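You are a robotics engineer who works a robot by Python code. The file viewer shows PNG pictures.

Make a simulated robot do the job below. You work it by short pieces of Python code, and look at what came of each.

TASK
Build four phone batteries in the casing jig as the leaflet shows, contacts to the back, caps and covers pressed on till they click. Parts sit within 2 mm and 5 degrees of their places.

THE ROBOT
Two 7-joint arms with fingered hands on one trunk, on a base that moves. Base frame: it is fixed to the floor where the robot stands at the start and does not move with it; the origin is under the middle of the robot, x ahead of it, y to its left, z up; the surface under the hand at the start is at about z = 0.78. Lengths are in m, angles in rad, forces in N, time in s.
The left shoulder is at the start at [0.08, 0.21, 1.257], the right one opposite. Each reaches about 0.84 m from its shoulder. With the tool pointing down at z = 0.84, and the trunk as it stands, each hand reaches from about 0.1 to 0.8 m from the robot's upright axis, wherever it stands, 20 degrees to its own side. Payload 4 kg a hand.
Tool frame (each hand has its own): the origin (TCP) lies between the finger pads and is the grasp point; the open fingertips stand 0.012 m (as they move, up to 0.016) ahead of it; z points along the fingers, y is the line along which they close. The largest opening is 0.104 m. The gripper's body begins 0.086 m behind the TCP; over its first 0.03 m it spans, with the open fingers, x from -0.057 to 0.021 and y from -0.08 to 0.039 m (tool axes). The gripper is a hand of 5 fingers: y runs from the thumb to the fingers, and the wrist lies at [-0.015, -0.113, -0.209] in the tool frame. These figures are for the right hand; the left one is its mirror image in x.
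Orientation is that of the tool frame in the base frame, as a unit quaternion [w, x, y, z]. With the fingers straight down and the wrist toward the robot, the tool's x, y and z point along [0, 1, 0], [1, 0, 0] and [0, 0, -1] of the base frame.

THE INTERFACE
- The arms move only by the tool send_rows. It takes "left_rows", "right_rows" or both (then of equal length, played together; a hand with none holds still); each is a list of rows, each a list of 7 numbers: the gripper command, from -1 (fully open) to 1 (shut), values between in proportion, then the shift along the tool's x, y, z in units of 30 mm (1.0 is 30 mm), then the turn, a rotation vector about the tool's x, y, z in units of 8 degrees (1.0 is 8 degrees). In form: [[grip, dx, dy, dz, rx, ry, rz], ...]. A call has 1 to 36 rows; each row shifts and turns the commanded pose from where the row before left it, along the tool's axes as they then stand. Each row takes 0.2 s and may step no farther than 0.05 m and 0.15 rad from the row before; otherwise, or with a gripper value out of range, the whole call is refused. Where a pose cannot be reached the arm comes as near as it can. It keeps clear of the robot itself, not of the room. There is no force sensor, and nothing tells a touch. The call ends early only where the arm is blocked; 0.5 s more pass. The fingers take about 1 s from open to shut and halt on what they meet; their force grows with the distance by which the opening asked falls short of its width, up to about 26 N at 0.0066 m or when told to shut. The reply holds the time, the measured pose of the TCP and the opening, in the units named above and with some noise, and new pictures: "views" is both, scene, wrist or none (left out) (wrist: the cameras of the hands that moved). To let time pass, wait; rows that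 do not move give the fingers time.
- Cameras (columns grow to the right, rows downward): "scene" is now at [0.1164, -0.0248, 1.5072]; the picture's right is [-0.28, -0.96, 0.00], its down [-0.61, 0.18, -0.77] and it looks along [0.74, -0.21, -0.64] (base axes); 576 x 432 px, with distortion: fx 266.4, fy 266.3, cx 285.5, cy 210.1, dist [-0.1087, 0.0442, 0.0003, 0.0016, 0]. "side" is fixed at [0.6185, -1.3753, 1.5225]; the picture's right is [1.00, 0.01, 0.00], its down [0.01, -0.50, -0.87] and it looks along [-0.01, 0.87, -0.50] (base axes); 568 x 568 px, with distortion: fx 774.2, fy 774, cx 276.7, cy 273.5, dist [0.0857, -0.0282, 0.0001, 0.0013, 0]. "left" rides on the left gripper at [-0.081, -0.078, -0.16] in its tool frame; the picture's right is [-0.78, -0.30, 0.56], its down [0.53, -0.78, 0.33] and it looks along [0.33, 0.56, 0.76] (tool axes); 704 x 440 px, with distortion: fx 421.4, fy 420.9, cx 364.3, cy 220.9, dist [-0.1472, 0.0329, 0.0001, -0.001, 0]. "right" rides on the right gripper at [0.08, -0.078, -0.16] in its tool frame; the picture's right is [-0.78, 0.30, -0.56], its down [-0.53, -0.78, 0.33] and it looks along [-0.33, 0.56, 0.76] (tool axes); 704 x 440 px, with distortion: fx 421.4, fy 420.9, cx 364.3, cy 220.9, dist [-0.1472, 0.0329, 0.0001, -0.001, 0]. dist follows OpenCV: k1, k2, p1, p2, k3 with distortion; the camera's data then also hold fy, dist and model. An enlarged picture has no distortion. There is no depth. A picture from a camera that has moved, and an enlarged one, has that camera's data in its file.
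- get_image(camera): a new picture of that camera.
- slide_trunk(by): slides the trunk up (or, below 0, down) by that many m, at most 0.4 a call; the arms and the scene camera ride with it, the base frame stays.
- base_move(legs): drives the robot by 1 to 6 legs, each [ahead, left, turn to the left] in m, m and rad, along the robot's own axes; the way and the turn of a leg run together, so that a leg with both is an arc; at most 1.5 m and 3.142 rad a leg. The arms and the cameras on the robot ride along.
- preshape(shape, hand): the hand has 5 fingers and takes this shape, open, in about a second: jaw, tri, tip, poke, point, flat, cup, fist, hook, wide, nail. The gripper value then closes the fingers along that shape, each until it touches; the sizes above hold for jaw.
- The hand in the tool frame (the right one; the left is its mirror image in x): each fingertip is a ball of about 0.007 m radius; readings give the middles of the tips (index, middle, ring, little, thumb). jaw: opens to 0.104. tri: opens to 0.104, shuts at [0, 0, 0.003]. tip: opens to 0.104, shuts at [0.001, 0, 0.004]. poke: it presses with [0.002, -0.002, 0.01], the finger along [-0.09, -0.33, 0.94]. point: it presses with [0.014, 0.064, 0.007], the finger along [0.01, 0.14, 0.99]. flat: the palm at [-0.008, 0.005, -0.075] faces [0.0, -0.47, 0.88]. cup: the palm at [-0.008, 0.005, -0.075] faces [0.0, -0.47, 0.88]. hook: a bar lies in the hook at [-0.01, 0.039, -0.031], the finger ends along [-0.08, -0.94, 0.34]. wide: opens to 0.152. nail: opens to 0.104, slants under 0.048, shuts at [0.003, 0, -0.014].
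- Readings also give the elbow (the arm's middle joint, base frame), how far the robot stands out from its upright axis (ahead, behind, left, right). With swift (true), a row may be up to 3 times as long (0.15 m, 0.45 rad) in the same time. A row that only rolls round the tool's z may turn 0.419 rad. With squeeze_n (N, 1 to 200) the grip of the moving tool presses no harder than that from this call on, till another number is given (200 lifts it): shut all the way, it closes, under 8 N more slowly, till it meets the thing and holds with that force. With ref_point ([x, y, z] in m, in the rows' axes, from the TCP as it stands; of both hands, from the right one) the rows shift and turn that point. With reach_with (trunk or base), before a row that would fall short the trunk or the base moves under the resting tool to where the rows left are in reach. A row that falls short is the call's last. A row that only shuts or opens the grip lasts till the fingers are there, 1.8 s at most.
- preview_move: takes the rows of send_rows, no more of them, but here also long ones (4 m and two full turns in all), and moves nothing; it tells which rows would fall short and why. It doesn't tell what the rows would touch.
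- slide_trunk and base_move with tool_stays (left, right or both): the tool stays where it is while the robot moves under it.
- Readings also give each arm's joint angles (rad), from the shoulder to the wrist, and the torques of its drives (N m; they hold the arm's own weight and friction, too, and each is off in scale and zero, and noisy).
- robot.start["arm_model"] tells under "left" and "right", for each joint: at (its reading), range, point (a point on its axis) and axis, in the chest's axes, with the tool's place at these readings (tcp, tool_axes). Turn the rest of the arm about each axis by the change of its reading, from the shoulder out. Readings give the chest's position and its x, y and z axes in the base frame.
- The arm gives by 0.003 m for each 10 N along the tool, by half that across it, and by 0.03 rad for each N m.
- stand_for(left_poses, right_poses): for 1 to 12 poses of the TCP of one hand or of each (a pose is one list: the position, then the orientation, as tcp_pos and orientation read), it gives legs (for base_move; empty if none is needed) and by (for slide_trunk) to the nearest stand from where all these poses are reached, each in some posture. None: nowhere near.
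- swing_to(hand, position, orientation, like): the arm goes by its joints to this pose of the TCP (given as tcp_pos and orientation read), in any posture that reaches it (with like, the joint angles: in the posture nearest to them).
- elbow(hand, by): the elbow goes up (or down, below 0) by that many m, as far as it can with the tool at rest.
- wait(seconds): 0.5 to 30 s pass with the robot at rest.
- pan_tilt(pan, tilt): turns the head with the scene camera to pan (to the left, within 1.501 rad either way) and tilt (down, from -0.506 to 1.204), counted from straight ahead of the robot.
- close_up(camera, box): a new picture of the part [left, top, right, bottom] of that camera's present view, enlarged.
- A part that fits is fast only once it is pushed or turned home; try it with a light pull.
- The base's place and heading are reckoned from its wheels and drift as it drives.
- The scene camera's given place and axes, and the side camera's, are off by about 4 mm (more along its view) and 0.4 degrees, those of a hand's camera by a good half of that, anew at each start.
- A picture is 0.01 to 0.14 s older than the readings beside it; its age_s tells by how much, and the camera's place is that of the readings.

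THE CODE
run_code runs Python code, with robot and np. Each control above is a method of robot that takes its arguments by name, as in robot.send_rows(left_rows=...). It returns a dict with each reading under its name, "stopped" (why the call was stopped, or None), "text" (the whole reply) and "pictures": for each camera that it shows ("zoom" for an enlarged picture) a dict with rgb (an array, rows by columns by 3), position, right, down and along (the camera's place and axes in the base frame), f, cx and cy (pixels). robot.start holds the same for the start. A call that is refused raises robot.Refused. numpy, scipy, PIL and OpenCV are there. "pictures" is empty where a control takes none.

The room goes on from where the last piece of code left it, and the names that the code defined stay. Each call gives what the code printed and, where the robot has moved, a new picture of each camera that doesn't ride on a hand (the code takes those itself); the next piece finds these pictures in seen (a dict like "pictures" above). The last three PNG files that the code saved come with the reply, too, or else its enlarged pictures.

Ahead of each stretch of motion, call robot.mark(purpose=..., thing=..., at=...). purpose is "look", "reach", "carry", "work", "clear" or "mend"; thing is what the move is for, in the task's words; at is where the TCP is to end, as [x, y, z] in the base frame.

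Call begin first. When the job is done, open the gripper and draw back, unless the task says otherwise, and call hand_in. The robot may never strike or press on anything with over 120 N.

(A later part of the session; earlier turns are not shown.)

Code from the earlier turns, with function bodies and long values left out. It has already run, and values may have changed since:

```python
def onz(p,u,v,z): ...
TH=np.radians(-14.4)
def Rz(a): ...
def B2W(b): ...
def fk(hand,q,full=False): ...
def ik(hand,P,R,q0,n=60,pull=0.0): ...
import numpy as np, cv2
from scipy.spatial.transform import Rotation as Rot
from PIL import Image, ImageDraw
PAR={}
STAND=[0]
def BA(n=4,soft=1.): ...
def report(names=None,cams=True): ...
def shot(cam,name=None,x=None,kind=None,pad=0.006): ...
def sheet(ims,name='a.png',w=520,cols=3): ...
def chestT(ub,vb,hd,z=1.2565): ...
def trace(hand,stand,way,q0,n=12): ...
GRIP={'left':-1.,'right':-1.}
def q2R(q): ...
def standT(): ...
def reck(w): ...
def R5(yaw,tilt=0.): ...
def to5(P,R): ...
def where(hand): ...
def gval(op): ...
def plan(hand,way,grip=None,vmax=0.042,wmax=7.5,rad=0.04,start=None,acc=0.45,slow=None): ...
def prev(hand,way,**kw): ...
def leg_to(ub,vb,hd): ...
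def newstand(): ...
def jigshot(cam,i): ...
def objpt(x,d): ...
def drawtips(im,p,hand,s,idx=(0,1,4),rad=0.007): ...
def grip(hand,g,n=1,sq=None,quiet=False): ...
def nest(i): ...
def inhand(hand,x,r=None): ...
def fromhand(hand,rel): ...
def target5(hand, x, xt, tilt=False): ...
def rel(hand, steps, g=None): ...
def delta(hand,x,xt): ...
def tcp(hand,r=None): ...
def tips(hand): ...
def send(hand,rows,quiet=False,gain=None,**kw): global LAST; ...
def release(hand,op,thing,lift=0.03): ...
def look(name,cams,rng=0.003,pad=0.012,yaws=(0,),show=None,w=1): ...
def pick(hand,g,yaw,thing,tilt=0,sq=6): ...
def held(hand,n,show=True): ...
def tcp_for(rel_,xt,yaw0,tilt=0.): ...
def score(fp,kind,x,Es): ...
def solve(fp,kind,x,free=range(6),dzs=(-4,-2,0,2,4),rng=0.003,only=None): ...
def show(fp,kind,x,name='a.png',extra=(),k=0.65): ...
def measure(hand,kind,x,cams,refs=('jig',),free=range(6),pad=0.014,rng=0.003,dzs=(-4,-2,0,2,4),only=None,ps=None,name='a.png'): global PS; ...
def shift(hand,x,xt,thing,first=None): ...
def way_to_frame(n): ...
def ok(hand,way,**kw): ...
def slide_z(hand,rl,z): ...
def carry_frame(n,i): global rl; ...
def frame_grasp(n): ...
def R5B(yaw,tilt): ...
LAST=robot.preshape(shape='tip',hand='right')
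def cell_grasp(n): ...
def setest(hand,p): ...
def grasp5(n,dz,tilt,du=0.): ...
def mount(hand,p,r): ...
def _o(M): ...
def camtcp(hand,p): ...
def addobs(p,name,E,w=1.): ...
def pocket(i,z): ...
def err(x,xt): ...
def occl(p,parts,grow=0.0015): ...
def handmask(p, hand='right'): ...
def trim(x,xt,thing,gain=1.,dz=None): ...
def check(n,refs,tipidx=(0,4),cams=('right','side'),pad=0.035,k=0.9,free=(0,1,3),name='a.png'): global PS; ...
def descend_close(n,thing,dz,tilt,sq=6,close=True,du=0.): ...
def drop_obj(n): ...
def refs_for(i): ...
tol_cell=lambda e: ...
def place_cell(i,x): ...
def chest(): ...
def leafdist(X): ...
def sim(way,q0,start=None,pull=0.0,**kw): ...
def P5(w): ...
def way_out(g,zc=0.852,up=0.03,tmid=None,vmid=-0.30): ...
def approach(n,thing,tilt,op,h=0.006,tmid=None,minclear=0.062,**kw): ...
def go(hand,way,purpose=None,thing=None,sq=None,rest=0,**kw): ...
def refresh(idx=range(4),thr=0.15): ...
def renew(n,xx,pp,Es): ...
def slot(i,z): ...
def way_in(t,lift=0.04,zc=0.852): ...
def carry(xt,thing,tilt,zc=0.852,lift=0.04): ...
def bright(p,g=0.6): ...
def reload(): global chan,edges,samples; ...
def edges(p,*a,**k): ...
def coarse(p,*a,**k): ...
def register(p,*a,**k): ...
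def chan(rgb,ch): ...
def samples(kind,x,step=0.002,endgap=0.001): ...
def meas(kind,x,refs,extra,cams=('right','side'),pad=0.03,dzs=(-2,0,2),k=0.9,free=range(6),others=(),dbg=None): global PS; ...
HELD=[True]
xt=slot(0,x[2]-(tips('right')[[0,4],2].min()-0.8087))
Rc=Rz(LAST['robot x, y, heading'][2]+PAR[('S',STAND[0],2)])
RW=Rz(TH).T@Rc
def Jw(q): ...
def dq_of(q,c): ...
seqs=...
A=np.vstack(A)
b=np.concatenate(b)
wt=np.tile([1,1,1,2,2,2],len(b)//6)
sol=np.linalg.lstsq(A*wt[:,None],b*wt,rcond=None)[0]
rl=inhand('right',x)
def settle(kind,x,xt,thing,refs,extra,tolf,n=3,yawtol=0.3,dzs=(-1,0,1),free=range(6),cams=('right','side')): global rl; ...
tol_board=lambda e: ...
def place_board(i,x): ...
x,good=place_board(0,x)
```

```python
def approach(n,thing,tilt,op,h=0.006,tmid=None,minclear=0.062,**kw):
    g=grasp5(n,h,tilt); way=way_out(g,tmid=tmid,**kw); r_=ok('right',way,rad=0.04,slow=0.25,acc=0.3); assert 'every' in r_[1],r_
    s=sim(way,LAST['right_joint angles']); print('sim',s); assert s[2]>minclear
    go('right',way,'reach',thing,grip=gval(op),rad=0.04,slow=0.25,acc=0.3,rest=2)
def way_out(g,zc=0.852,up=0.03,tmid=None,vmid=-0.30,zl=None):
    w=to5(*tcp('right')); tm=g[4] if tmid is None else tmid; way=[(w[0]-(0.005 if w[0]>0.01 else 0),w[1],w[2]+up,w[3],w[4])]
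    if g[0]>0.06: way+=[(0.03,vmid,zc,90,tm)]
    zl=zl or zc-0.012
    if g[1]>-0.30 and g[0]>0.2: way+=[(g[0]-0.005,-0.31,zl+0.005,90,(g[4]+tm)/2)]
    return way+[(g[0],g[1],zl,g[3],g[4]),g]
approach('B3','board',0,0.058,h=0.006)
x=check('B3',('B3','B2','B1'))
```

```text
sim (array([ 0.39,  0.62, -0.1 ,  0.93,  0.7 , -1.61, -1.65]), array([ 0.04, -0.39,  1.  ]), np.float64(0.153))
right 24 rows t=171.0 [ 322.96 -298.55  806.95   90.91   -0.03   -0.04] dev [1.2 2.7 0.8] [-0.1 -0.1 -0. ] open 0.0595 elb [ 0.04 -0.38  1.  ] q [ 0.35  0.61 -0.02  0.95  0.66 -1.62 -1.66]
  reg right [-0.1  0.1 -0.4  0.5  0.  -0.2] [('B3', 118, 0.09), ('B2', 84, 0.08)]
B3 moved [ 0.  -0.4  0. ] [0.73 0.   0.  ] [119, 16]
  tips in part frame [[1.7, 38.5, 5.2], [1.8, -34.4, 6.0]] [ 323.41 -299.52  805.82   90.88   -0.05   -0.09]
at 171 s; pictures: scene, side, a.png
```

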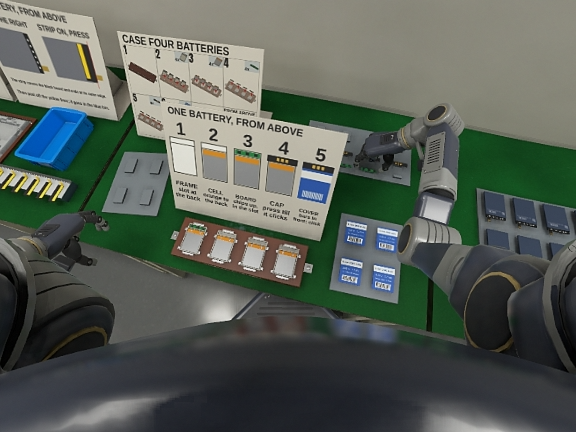

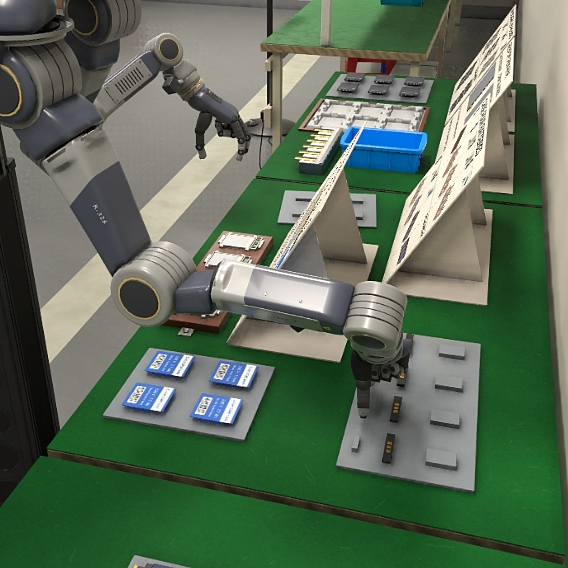

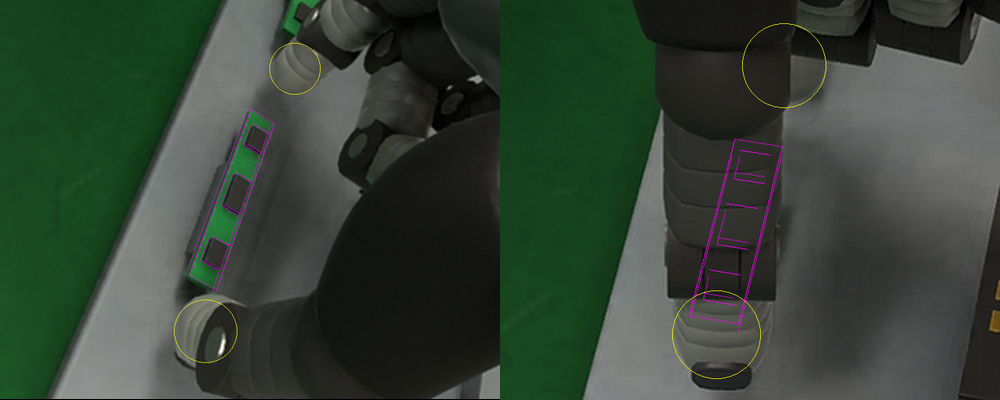

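```python
def grab_board(n,refs):
    global rl
    descend_close(n,'board',-0.0010,0,sq=5)
    x=check(n,refs,cams=('right',),free=(0,1,3),name='b.png'); x[4:]=0; rl=inhand('right',x); print(rl[1]*1000,LAST['right_gripper_width']); HELD[0]=True
    assert 0.040<LAST['right_gripper_width']<0.044 and 0.0008<rl[1][2]<0.0042
grab_board('B3',('B3','B2'))
carry(slot(1,0.8155),'board',0)
x=meas('board',fromhand('right',rl),refs_for(1),('N1',),dzs=(-2,-1,0,1,2)); e=err(x,slot(1,0.8155)); rl=inhand('right',x)
```

```text
right 5 rows t=173.4 [ 321.59 -300.48  799.46   90.9    -0.06   -0.1 ] dev [-1.3 -0.1  0.2] [-0.  -0.1 -0.1] open 0.0419 elb [ 0.04 -0.39  1.  ] q [ 0.35  0.6  -0.02  0.94  0.66 -1.61 -1.68]
  reg right [-1.1  0.1  0.1  0.2 -1.2  0.2] [('B3', 99, 0.19), ('B2', 90, 0.09)]
B3 moved [0.  0.9 0. ] [1.2 0.  0. ] [117]
  tips in part frame [[0.2, 27.4, -1.6], [-0.2, -29.9, -1.6]] [ 321.89 -300.74  798.42   90.9    -0.02   -0.1 ]
[ 0.0622 -0.0364  1.5581] 0.0419
sim (array([-0.11,  0.32, -0.95,  1.52,  0.44, -1.08, -0.3 ]), array([-0.03, -0.35,  0.97]), np.float64(0.148))
right 22 rows t=178.1 [ 26.81  45.08 817.3   89.9    0.03   0.04] dev [-0.8  1.1  0.3] [ 0.1  0.1 -0.3] open 0.0418 elb [-0.03 -0.35  0.97] q [-0.13  0.32 -0.92  1.52  0.44 -1.09 -0.31]
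  reg right [-1.2  1.6 -0.9 -0.6  0.9  0.9] [('N0', 107, 0.04), ('N1', 212, 0.06), ('N2', 82, 0.02), ('jig', 100, 0.1)]
board u v z [ 25.65  45.06 815.42] yaw,tilts [ 0.42 -0.31  0.  ] [('right', 118, 0.05), ('side', 99, 0.06)]
  in hand [-0.3 -0.1  2.3] tips z [814.5 814.6]
  off (u v z yaw) [-1.63  0.77 -0.08  0.31]
at 178 s; pictures: scene, side, b.png, a.png
```

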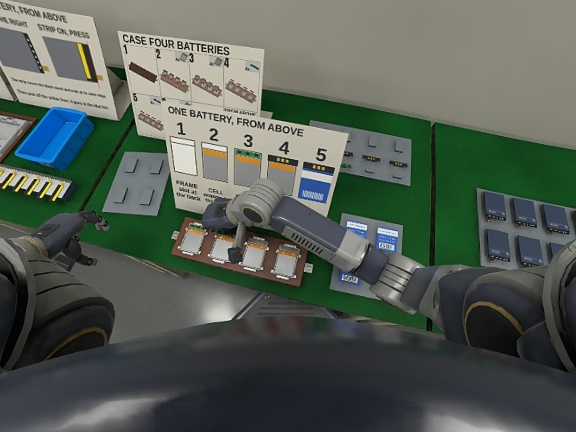

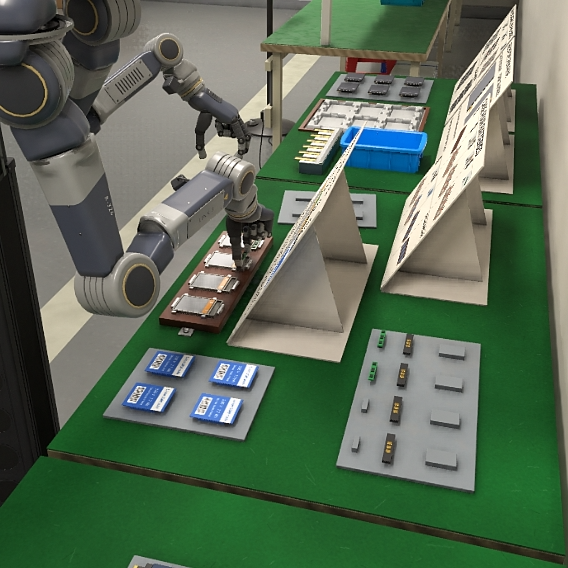

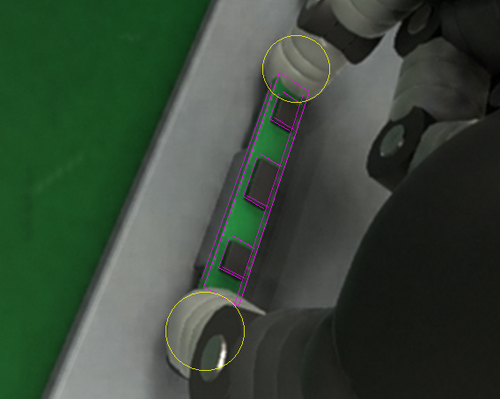

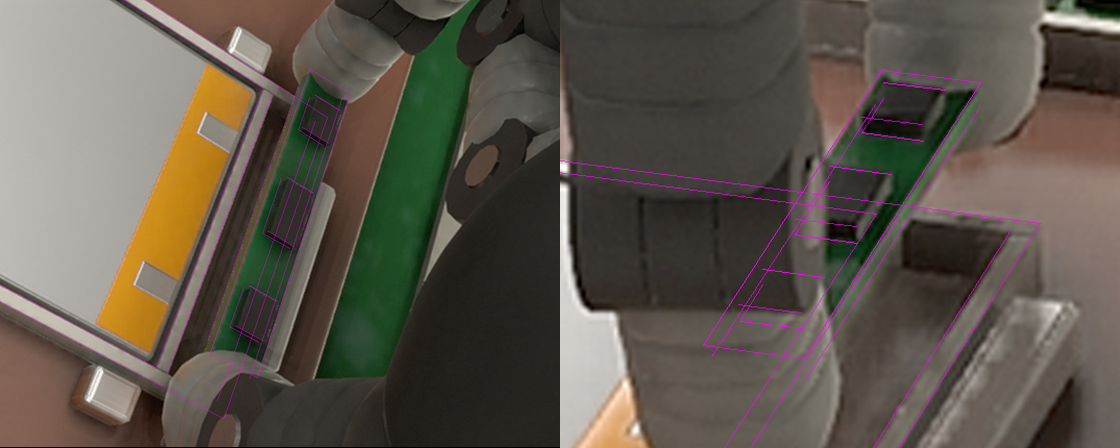

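```python
x,good=place_board(1,x); print(good)
```

```text
reg right [-0.  0. -0.  0. -0. -0.] [('N0', 86, 0.06), ('N1', 214, 0.15), ('N2', 84, 0.26), ('jig', 106, 0.11)]
board u v z [ 27.8   43.31 810.53] yaw,tilts [-0.14 -0.23  0.  ] [('right', 118, 0.06), ('side', 100, 0.11)]
  in hand [-0.1 -0.2  2. ] tips z [809.3 809.5]
  off (u v z yaw) [ 0.51 -0.98 -0.35 -0.24]
  reg right [ 0.7 -0.3 -0.7  1.9  1.8 -1.2] [('N0', 92, 0.03), ('N1', 211, 0.06), ('N2', 83, 0.03), ('jig', 106, 0.1)]
board u v z [ 27.53  44.27 810.33] yaw,tilts [-0.01 -0.21  0.  ] [('right', 118, 0.07), ('side', 100, 0.11)]
  in hand [-0.3 -0.1  2.4] tips z [809.5 809.7]
  off (u v z yaw) [ 0.25 -0.02 -0.55 -0.11]
right 1 rows t=181.1 [ 27.31  43.82 812.6   89.73   0.14   0.16] dev [ 0.1 -1.3 -0.3] [ 0.1  0.1 -0.1] open 0.0554 elb [-0.03 -0.35  0.97] q [-0.12  0.31 -0.92  1.5   0.43 -1.07 -0.31]
  reg right [ 0.6  0.1 -0.8  1.4  1.7 -1.4] [('N0', 55, 0.04), ('N1', 198, 0.07), ('N2', 85, 0.03), ('jig', 106, 0.11)]
board u v z [ 26.77  44.56 800.44] yaw,tilts [ 0.01 -0.05  0.  ] [('right', 78, 0.05), ('side', 70, 0.04)]
  in hand [ 0.5  0.6 12.2] tips z [808.3 810.5]
  off (u v z yaw) [-0.51  0.27  1.24 -0.1 ]
True
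at 181 s; pictures: scene, side, a.png
```

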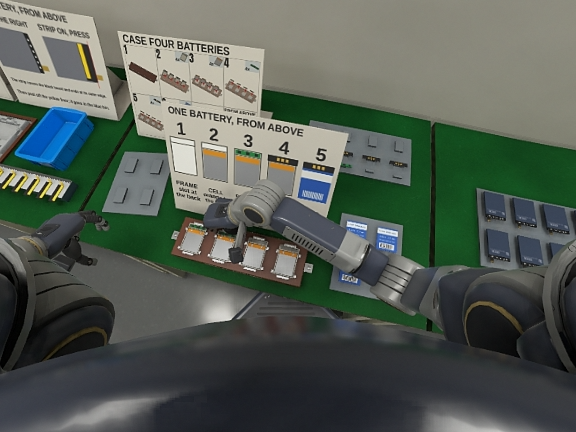

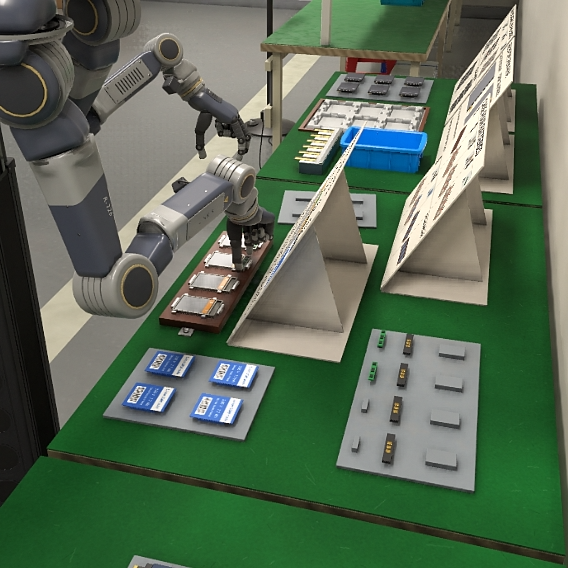

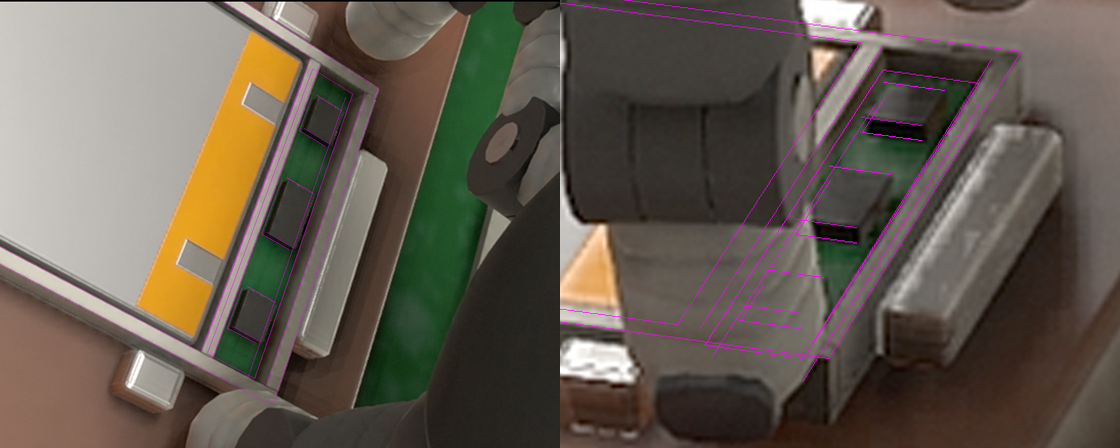

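```python
import inspect
print(where('right'), HELD, GRIP)
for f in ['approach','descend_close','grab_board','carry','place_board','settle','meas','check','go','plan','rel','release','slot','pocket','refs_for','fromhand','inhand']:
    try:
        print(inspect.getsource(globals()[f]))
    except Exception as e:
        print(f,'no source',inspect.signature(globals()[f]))
```

```text
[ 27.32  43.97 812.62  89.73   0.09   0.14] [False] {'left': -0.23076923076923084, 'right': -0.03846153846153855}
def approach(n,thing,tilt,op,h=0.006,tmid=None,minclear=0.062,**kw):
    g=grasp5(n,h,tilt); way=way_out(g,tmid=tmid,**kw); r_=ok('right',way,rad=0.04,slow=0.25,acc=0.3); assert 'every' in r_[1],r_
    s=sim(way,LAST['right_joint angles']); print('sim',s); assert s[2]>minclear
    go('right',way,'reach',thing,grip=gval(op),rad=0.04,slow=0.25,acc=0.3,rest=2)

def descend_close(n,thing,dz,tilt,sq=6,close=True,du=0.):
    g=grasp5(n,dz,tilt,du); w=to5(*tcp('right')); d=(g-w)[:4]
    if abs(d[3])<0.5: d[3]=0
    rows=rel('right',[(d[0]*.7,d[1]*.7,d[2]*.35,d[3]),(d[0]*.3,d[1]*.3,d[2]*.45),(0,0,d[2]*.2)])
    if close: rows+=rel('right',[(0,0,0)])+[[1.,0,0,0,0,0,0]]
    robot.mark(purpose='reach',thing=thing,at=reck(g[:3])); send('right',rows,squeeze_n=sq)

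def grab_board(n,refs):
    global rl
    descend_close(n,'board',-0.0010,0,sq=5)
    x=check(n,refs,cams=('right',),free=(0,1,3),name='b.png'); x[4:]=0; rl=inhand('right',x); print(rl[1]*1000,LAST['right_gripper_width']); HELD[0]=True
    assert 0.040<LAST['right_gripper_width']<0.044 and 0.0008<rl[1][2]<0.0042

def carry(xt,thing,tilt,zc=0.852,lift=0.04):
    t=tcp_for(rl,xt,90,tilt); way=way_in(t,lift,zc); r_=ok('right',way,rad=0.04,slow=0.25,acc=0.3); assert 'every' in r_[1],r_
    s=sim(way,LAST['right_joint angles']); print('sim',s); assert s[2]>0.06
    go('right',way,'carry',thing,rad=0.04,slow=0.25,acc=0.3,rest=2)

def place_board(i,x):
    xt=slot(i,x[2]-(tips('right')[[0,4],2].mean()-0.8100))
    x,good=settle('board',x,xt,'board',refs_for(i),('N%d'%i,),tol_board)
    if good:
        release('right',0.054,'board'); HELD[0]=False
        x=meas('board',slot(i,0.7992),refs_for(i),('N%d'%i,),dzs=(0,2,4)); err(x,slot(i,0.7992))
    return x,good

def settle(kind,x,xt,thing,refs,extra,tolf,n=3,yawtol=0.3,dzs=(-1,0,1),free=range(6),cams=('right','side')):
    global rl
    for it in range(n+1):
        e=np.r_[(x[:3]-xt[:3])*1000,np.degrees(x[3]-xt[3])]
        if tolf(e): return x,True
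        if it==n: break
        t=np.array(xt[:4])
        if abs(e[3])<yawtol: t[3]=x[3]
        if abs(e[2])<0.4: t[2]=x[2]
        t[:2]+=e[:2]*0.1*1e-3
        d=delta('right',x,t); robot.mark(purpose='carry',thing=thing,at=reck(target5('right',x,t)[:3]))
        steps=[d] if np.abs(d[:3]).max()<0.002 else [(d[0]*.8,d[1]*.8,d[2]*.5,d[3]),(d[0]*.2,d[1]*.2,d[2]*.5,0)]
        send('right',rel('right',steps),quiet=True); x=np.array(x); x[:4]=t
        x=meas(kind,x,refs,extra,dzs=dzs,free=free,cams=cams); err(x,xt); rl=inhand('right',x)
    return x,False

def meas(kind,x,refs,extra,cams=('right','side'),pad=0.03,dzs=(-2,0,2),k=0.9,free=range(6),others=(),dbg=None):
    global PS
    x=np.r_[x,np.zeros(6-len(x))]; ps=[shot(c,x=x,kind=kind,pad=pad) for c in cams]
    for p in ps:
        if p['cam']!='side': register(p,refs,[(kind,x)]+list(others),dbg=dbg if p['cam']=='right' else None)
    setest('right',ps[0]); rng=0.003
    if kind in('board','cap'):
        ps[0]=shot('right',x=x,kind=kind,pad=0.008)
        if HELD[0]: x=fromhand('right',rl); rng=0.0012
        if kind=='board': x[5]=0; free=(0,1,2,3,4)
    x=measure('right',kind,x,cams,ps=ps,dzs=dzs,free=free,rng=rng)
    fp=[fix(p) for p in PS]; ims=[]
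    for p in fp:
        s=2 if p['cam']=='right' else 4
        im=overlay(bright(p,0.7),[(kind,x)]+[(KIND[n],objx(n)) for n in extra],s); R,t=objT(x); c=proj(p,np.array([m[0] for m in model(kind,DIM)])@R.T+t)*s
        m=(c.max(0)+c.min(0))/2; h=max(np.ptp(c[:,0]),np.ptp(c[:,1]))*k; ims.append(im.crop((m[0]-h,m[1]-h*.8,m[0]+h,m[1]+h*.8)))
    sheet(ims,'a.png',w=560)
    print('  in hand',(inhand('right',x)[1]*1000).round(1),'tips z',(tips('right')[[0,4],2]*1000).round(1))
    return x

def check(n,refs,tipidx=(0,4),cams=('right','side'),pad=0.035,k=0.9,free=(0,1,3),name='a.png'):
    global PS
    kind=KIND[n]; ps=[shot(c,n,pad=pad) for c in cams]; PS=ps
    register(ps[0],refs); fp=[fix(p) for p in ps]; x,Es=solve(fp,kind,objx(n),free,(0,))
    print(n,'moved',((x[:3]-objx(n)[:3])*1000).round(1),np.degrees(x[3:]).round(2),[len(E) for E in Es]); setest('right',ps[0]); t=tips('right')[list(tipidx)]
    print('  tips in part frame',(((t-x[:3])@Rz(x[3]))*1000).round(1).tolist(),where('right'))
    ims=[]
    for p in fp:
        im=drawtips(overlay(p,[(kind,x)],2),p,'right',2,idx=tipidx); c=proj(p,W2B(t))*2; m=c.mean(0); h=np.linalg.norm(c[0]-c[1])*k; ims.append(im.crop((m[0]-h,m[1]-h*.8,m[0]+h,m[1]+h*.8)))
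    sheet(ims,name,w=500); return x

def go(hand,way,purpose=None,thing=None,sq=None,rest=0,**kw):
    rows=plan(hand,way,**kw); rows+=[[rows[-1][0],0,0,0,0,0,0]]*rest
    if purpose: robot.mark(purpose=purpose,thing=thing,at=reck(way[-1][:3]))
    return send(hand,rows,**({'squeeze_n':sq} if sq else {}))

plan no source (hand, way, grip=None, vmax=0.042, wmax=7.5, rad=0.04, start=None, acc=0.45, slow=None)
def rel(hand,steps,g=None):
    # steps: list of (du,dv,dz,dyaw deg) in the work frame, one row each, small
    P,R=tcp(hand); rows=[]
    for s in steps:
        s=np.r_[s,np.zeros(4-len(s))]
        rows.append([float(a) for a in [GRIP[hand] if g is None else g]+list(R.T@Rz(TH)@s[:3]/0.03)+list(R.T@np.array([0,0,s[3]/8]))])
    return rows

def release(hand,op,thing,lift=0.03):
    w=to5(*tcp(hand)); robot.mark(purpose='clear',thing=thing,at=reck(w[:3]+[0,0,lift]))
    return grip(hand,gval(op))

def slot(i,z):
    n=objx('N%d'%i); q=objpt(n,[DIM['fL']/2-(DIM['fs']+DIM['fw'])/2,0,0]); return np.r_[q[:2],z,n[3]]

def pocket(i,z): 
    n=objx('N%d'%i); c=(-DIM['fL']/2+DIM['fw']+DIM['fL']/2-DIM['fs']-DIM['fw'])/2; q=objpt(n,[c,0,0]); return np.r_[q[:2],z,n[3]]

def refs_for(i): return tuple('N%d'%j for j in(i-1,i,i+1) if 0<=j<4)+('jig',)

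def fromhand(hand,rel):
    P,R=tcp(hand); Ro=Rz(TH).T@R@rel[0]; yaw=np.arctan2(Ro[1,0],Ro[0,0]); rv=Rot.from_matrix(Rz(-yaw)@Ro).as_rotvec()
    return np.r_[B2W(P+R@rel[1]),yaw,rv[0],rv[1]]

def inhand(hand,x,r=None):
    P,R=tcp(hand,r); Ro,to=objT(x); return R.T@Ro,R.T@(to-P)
at 181 s; pictures: none, as the robot has not moved
```

```python
approach('B2','board',0,0.058); check('B2',('B2','B1'))
```

```text
sim (array([ 0.25,  0.62, -0.15,  0.94,  0.73, -1.5 , -1.51]), array([ 0.04, -0.37,  1.  ]), np.float64(0.145))
right 24 rows t=186.1 [ 320.6  -224.68  806.46   90.95   -0.09   -0.08] dev [-1.5 -0.3  0.1] [-0.3 -0.3 -0.2] open 0.0598 elb [ 0.04 -0.36  1.  ] q [ 0.22  0.59 -0.08  0.98  0.69 -1.52 -1.52]
  reg right [-0.4  0.8  0.2 -0.9 -0.5 -0.1] [('B2', 119, 0.11), ('B1', 100, 0.08)]
B2 moved [ 0. -0.  0.] [1.2 0.  0. ] [119, 55]
  tips in part frame [[-1.2, 36.3, 4.9], [-1.4, -36.7, 6.4]] [ 320.28 -225.27  806.04   90.94   -0.18   -0.08]
at 186 s; pictures: scene, side, a.png
```

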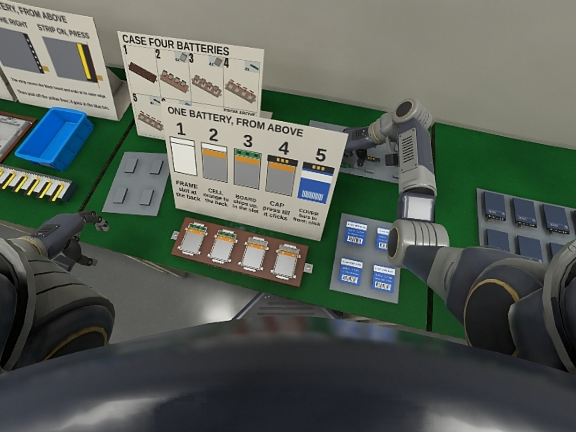

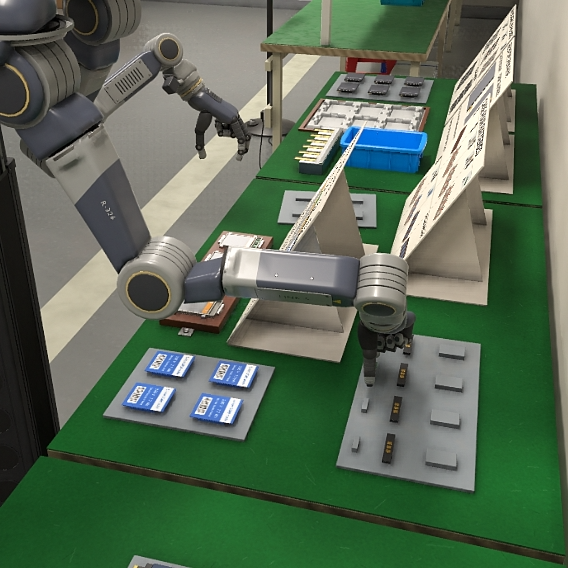

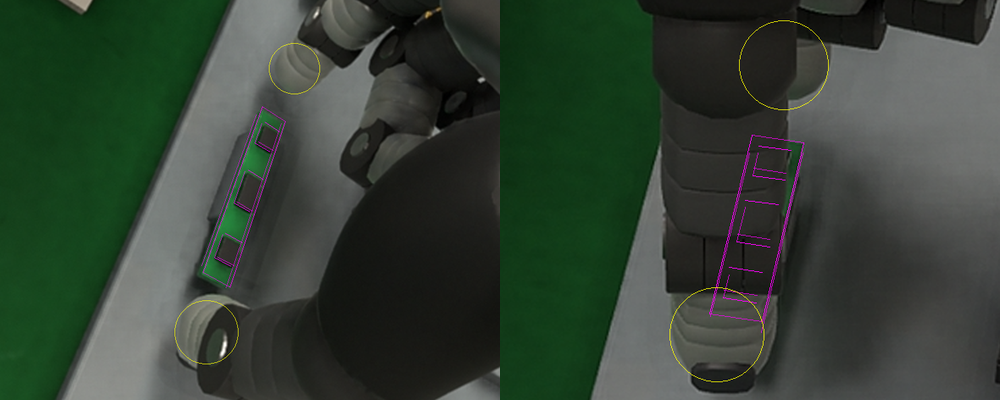

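```python
ims=[]
for i in (0,1):
    for c in ('scene','side'):
        p=shot(c,x=np.r_[slot(i,0.7992),0,0],kind='board',pad=0.02)
        ims.append(Image.fromarray(p['rgb']))
sheet(ims,'c.png',w=480)
grab_board('B2',('B2','B1'))
```

```text
right 5 rows t=188.4 [ 321.76 -224.57  799.82   90.91   -0.26   -0.1 ] dev [ 0.2 -0.3  1.1] [-0.1 -0.3  0.1] open 0.0409 elb [ 0.04 -0.37  1.  ] q [ 0.21  0.6  -0.08  0.95  0.69 -1.5  -1.53]
  reg right [-0.7  0.4  0.1 -0.2 -0.8 -0. ] [('B2', 102, 0.14), ('B1', 115, 0.08)]
B2 moved [0. 1. 0.] [0.83 0.   0.  ] [117]
  tips in part frame [[0.8, 28.2, -1.2], [1.1, -29.3, -0.4]] [ 322.55 -224.38  799.75   90.9    -0.32   -0.11]
[ 1.1615 -0.3029  2.8842] 0.0409
at 188 s; pictures: scene, side, c.png, b.png
```

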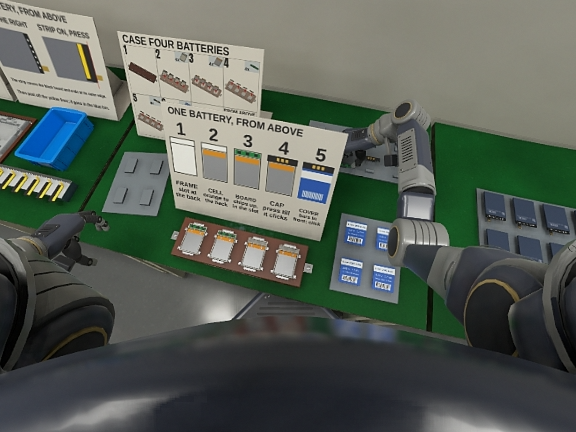

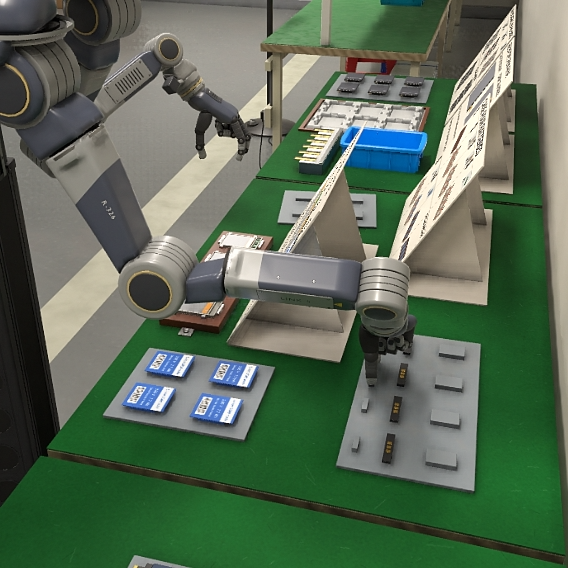

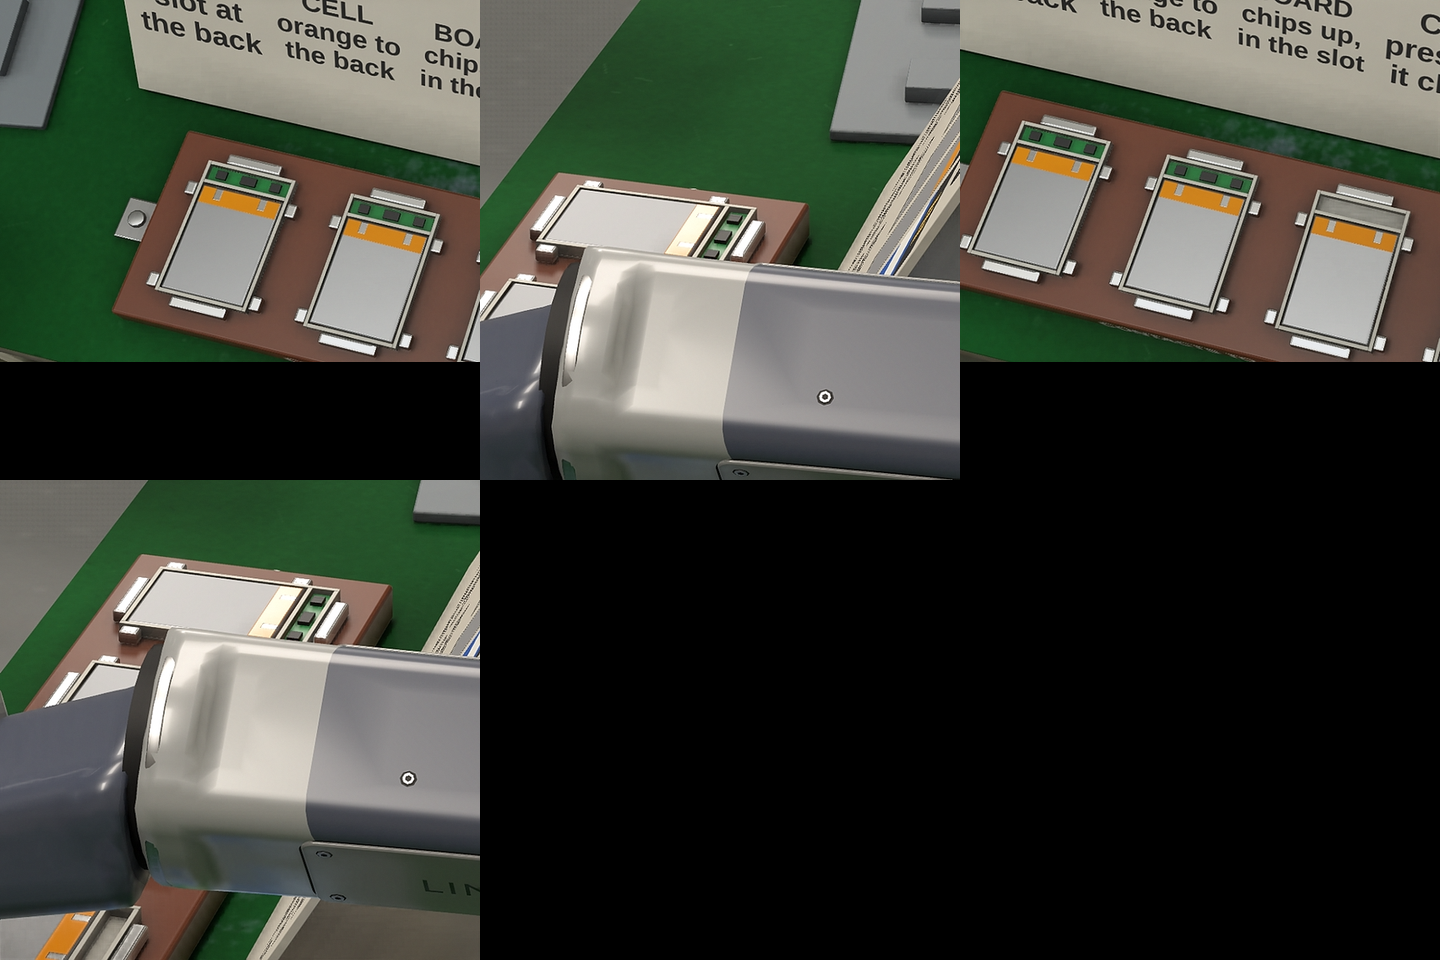

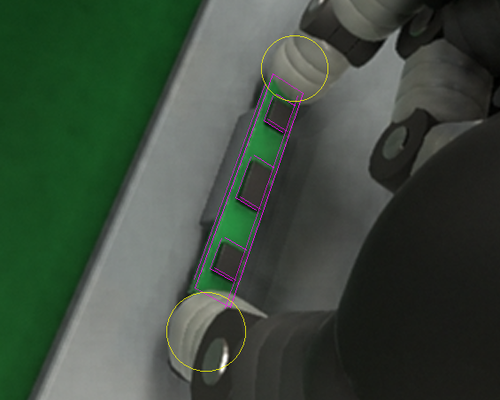

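```python
carry(slot(2,0.8155),'board',0); x=meas('board',fromhand('right',rl),refs_for(2),('N2',),dzs=(-2,-1,0,1,2)); rl=inhand('right',x); err(x,slot(2,0.8155))
```

```text
sim (array([ 0.17, -0.02, -0.84,  1.75,  0.39, -1.23, -0.7 ]), array([-0.14, -0.39,  0.96]), np.float64(0.143))
right 21 rows t=192.9 [ 27.77 -39.47 819.17  90.15   0.09   0.08] dev [-1.4  2.2  1.1] [0.3 0.3 0.2] open 0.0408 elb [-0.13 -0.38  0.95] q [ 0.12 -0.02 -0.8   1.76  0.38 -1.24 -0.68]
  reg right [-0.3  0.8  0.1 -1.3  1.4 -0.7] [('N1', 105, 0.02), ('N2', 219, 0.07), ('N3', 84, 0.04), ('jig', 95, 0.1)]
board u v z [ 27.7  -39.36 816.21] yaw,tilts [ 0.12 -0.25  0.  ] [('right', 116, 0.06), ('side', 97, 0.08)]
  in hand [ 0.4 -0.3  4. ] tips z [816.1 817.1]
  off (u v z yaw) [ 0.15  1.96  0.71 -0.01]
at 193 s; pictures: scene, side, a.png
```

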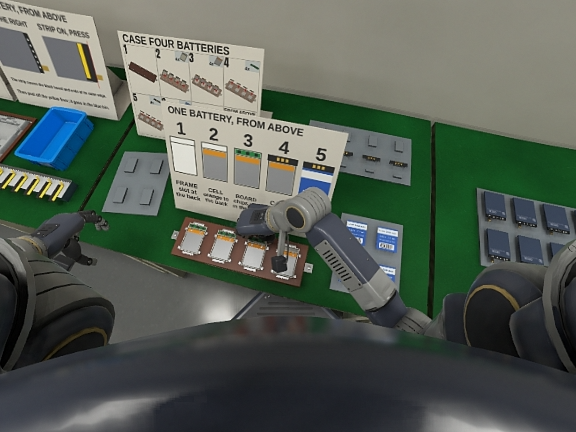

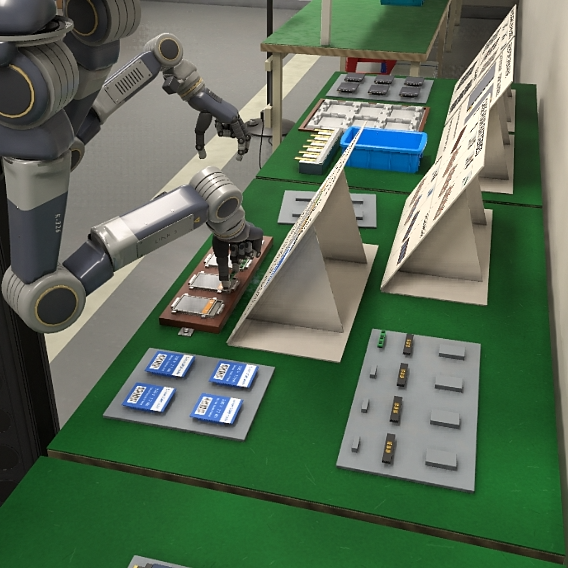

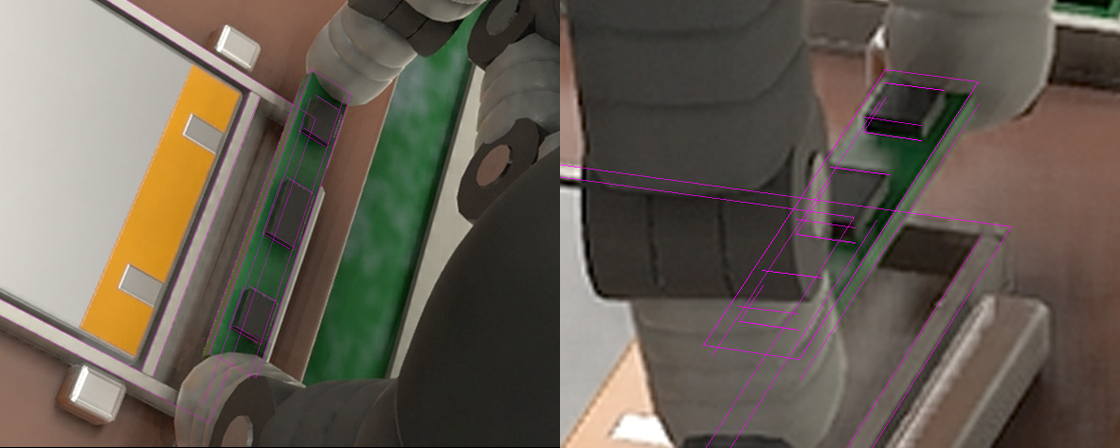

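```python
x,good=place_board(2,x); print(good)
```

```text
reg right [-0.3 -0.4 -0.  -0.2  1.9  0. ] [('N1', 82, 0.03), ('N2', 217, 0.07), ('N3', 86, 0.04), ('jig', 104, 0.11)]
board u v z [ 28.43 -41.03 809.45] yaw,tilts [ 3.05 -0.83  0.  ] [('right', 116, 0.07), ('side', 98, 0.14)]
  in hand [ 0.2 -0.2  4.1] tips z [810.3 811. ]
  off (u v z yaw) [ 0.88  0.29 -0.2   2.92]
  reg right [-1.   2.2  0.5 -0.4 -0.3 -1.8] [('N1', 72, 0.02), ('N2', 214, 0.07), ('N3', 88, 0.02), ('jig', 106, 0.14)]
board u v z [ 27.55 -41.62 808.55] yaw,tilts [-0.66 -0.56  0.  ] [('right', 116, 0.1), ('side', 101, 0.13)]
  in hand [ 0.7 -0.1  4.2] tips z [809.5 810.4]
  off (u v z yaw) [ 0.   -0.3  -1.1  -0.79]
right 1 rows t=195.8 [ 28.54 -41.3  812.9   87.2    0.09   0.19] dev [0.6 0.7 0.3] [ 0.1 -0.  -0.1] open 0.0562 elb [-0.14 -0.38  0.96] q [ 0.12 -0.05 -0.8   1.76  0.34 -1.2  -0.66]
  reg right [-1.3  1.2  0.3 -1.6  0.8 -0.8] [('N1', 45, 0.03), ('N2', 219, 0.07), ('N3', 89, 0.05), ('jig', 105, 0.11)]
board u v z [ 28.91 -40.48 798.26] yaw,tilts [0.15 0.53 0.  ] [('right', 76, 0.06), ('side', 58, 0.06)]
  in hand [-0.9  0.6 15. ] tips z [810.1 810.9]
  off (u v z yaw) [ 1.36  0.84 -0.94  0.02]
True
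at 196 s; pictures: scene, side, a.png
```

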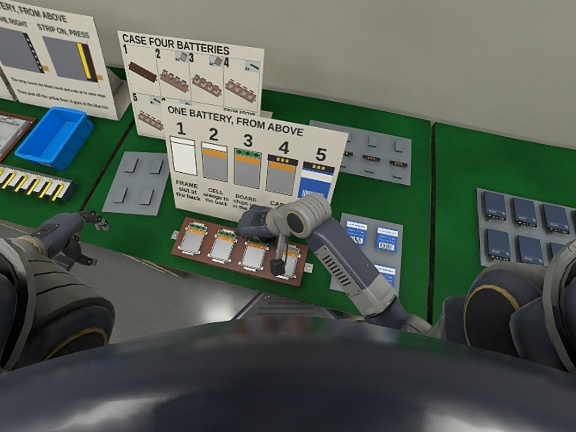

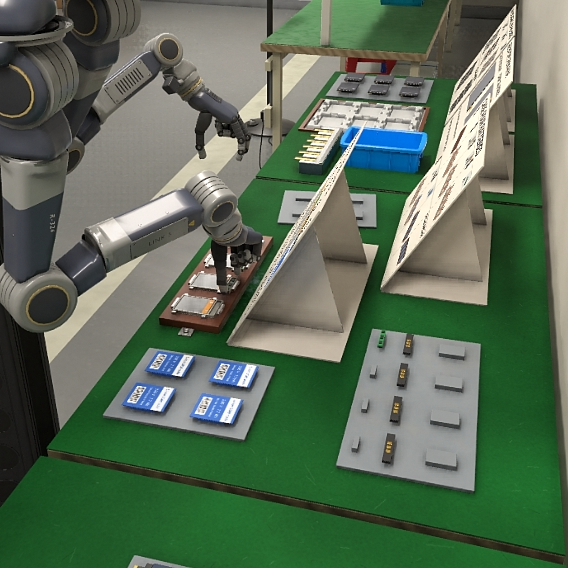

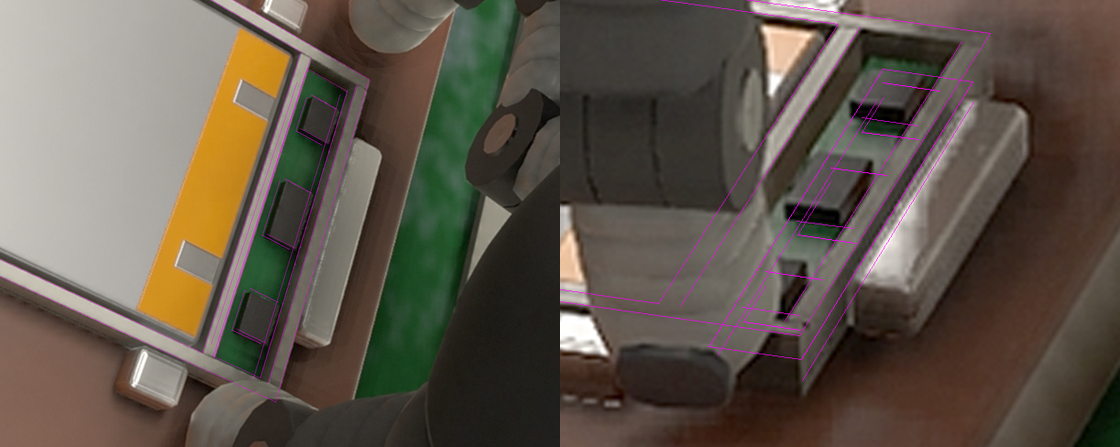

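```python
def simall(way,q0,start=None,**kw):
    rows=plan('right',way,start=start,**kw); P,R=start or tcp('right'); Rc,tc=chest(); Rc=Rz(LAST['robot x, y, heading'][2]+PAR[('S',STAND[0],2)]); q=np.array(q0); out=[]
    for r_ in rows:
        P=P+R@np.array(r_[1:4])*0.03; R=R@Rot.from_rotvec(np.radians(8)*np.array(r_[4:7])).as_matrix()
        q,e,m=ik('right',Rc.T@(P-tc),Rc.T@R,q,n=30,pull=0); pts=fk('right',q,True)[2]@Rc.T+tc
        cam=P+R@np.array([0.08,-0.078,-0.16])
        out.append(np.r_[B2W(P),leafdist(np.linspace(pts[3],pts[5],20)).min(),leafdist(cam[None]).min(),B2W(cam),B2W(pts[5]),B2W(pts[3])])
    return np.array(out),q
np.set_printoptions(linewidth=200,suppress=True)
g=grasp5('B1',0.006,0); way=way_out(g,zl=0.825)
o,q=simall(way,LAST['right_joint angles'],rad=0.04,slow=0.25,acc=0.3); print(o.round(3)); print(q.round(2)); print(ok('right',way,rad=0.04,slow=0.25,acc=0.3))
```

```text
[[ 0.027 -0.041  0.82   0.155  0.212 -0.057 -0.115  0.98   0.036 -0.154  1.03  -0.143 -0.385  0.958]
 [ 0.024 -0.047  0.838  0.166  0.223 -0.059 -0.12   0.998  0.034 -0.16   1.047 -0.145 -0.385  0.958]
 [ 0.024 -0.078  0.844  0.169  0.226 -0.059 -0.152  1.005  0.034 -0.191  1.054 -0.178 -0.384  0.962]
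 [ 0.025 -0.119  0.846  0.17   0.225 -0.057 -0.194  1.006  0.036 -0.233  1.055 -0.213 -0.378  0.971]
 [ 0.026 -0.161  0.847  0.18   0.226 -0.056 -0.237  1.007  0.038 -0.275  1.057 -0.236 -0.371  0.98 ]
 [ 0.027 -0.203  0.849  0.198  0.235 -0.054 -0.279  1.009  0.04  -0.316  1.058 -0.248 -0.361  0.985]
 [ 0.029 -0.245  0.85   0.223  0.25  -0.052 -0.322  1.01   0.042 -0.358  1.06  -0.249 -0.352  0.986]
 [ 0.036 -0.286  0.851  0.248  0.267 -0.044 -0.363  1.011  0.051 -0.399  1.06  -0.234 -0.345  0.98 ]
 [ 0.073 -0.301  0.849  0.242  0.251 -0.007 -0.379  1.009  0.088 -0.415  1.058 -0.191 -0.352  0.965]
 [ 0.115 -0.303  0.846  0.226  0.226  0.035 -0.381  1.006  0.13  -0.416  1.055 -0.15  -0.362  0.958]
 [ 0.157 -0.304  0.842  0.216  0.205  0.077 -0.382  1.002  0.172 -0.418  1.052 -0.11  -0.37   0.956]
 [ 0.198 -0.306  0.839  0.21   0.19   0.118 -0.384  0.999  0.213 -0.419  1.048 -0.071 -0.376  0.96 ]
 [ 0.24  -0.307  0.836  0.205  0.181  0.16  -0.385  0.996  0.255 -0.421  1.045 -0.033 -0.382  0.969]
 [ 0.282 -0.309  0.833  0.202  0.18   0.202 -0.386  0.993  0.297 -0.422  1.042  0.004 -0.387  0.983]
 [ 0.315 -0.288  0.83   0.186  0.163  0.235 -0.366  0.99   0.33  -0.401  1.039  0.033 -0.384  0.998]
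 [ 0.319 -0.246  0.828  0.157  0.125  0.239 -0.324  0.988  0.334 -0.359  1.037  0.036 -0.371  1.   ]
 [ 0.32  -0.204  0.827  0.126  0.087  0.241 -0.283  0.987  0.336 -0.317  1.036  0.04  -0.358  1.002]
 [ 0.321 -0.167  0.826  0.098  0.06   0.242 -0.246  0.986  0.337 -0.28   1.035  0.045 -0.345  1.006]
 [ 0.322 -0.14   0.823  0.079  0.049  0.243 -0.219  0.983  0.338 -0.253  1.032  0.05  -0.335  1.01 ]
 [ 0.322 -0.131  0.812  0.073  0.053  0.243 -0.21   0.972  0.339 -0.244  1.021  0.051 -0.332  1.012]
 [ 0.322 -0.131  0.806  0.073  0.056  0.243 -0.21   0.966  0.339 -0.244  1.016  0.051 -0.331  1.012]]
[ 0.01  0.68 -0.09  0.83  0.69 -1.36 -1.38]
(21, 'every row is in reach')
at 196 s; pictures: scene, side
```

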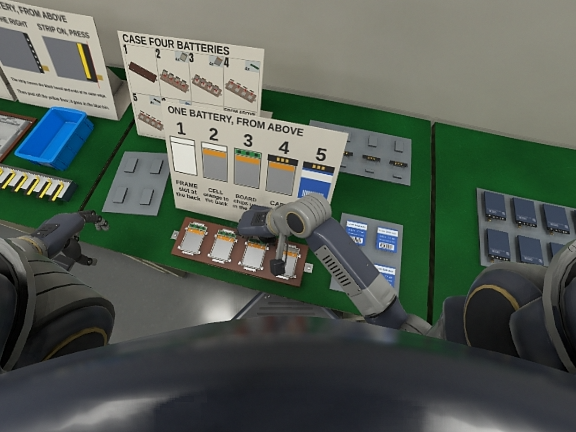

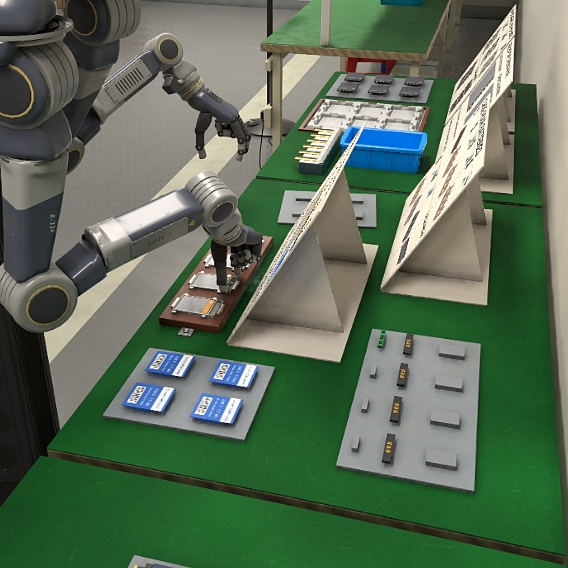

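```python
p=seen['side']
for px in [(382,291),(487,305),(340,362)]:
    print(B2W(onz(p,px,0.783)).round(3) if True else None)
```

```text
Traceback (most recent call last):
  File "code108", line 4, in <module>
    print(B2W(onz(p,px,0.783)).round(3) if True else None)
              ~~~^^^^^^^^^^^^
TypeError: onz() missing 1 required positional argument: 'z'
at 196 s; pictures: none, as the robot has not moved
```

```python
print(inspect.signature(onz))
for px in [(382,291),(487,305),(340,362),(381,340)]:
    print(B2W(onz(p,px[0],px[1],0.783)).round(3))
```

```text
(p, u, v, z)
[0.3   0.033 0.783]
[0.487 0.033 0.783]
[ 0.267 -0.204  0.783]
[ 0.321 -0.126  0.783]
at 196 s; pictures: none, as the robot has not moved
```

```python
approach('B1','board',0,0.058,zl=0.825,minclear=0.07); check('B1',('B1','K1','K2') if False else ('B1',))
```

```text
sim (array([ 0.01,  0.68, -0.09,  0.83,  0.69, -1.36, -1.38]), array([ 0.05, -0.33,  1.01]), np.float64(0.072))
right 23 rows t=200.5 [ 322.12 -132.46  805.9    90.93    0.03    0.  ] dev [ 0.4 -2.6 -0.7] [ 0.   0.1 -0. ] open 0.0582 elb [ 0.06 -0.33  1.01] q [ 0.02  0.66 -0.09  0.87  0.69 -1.37 -1.37]
  reg right [ 1.1  0.   0.4  0.1  1.  -0.9] [('B1', 119, 0.07)]
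B1 moved [ 0.  -0.1  0. ] [0.72 0.   0.  ] [119, 12]
  tips in part frame [[-0.1, 34.2, 5.4], [0.0, -37.4, 5.7]] [ 321.81 -132.64  805.24   90.91    0.04   -0.03]
at 201 s; pictures: scene, side, a.png
```

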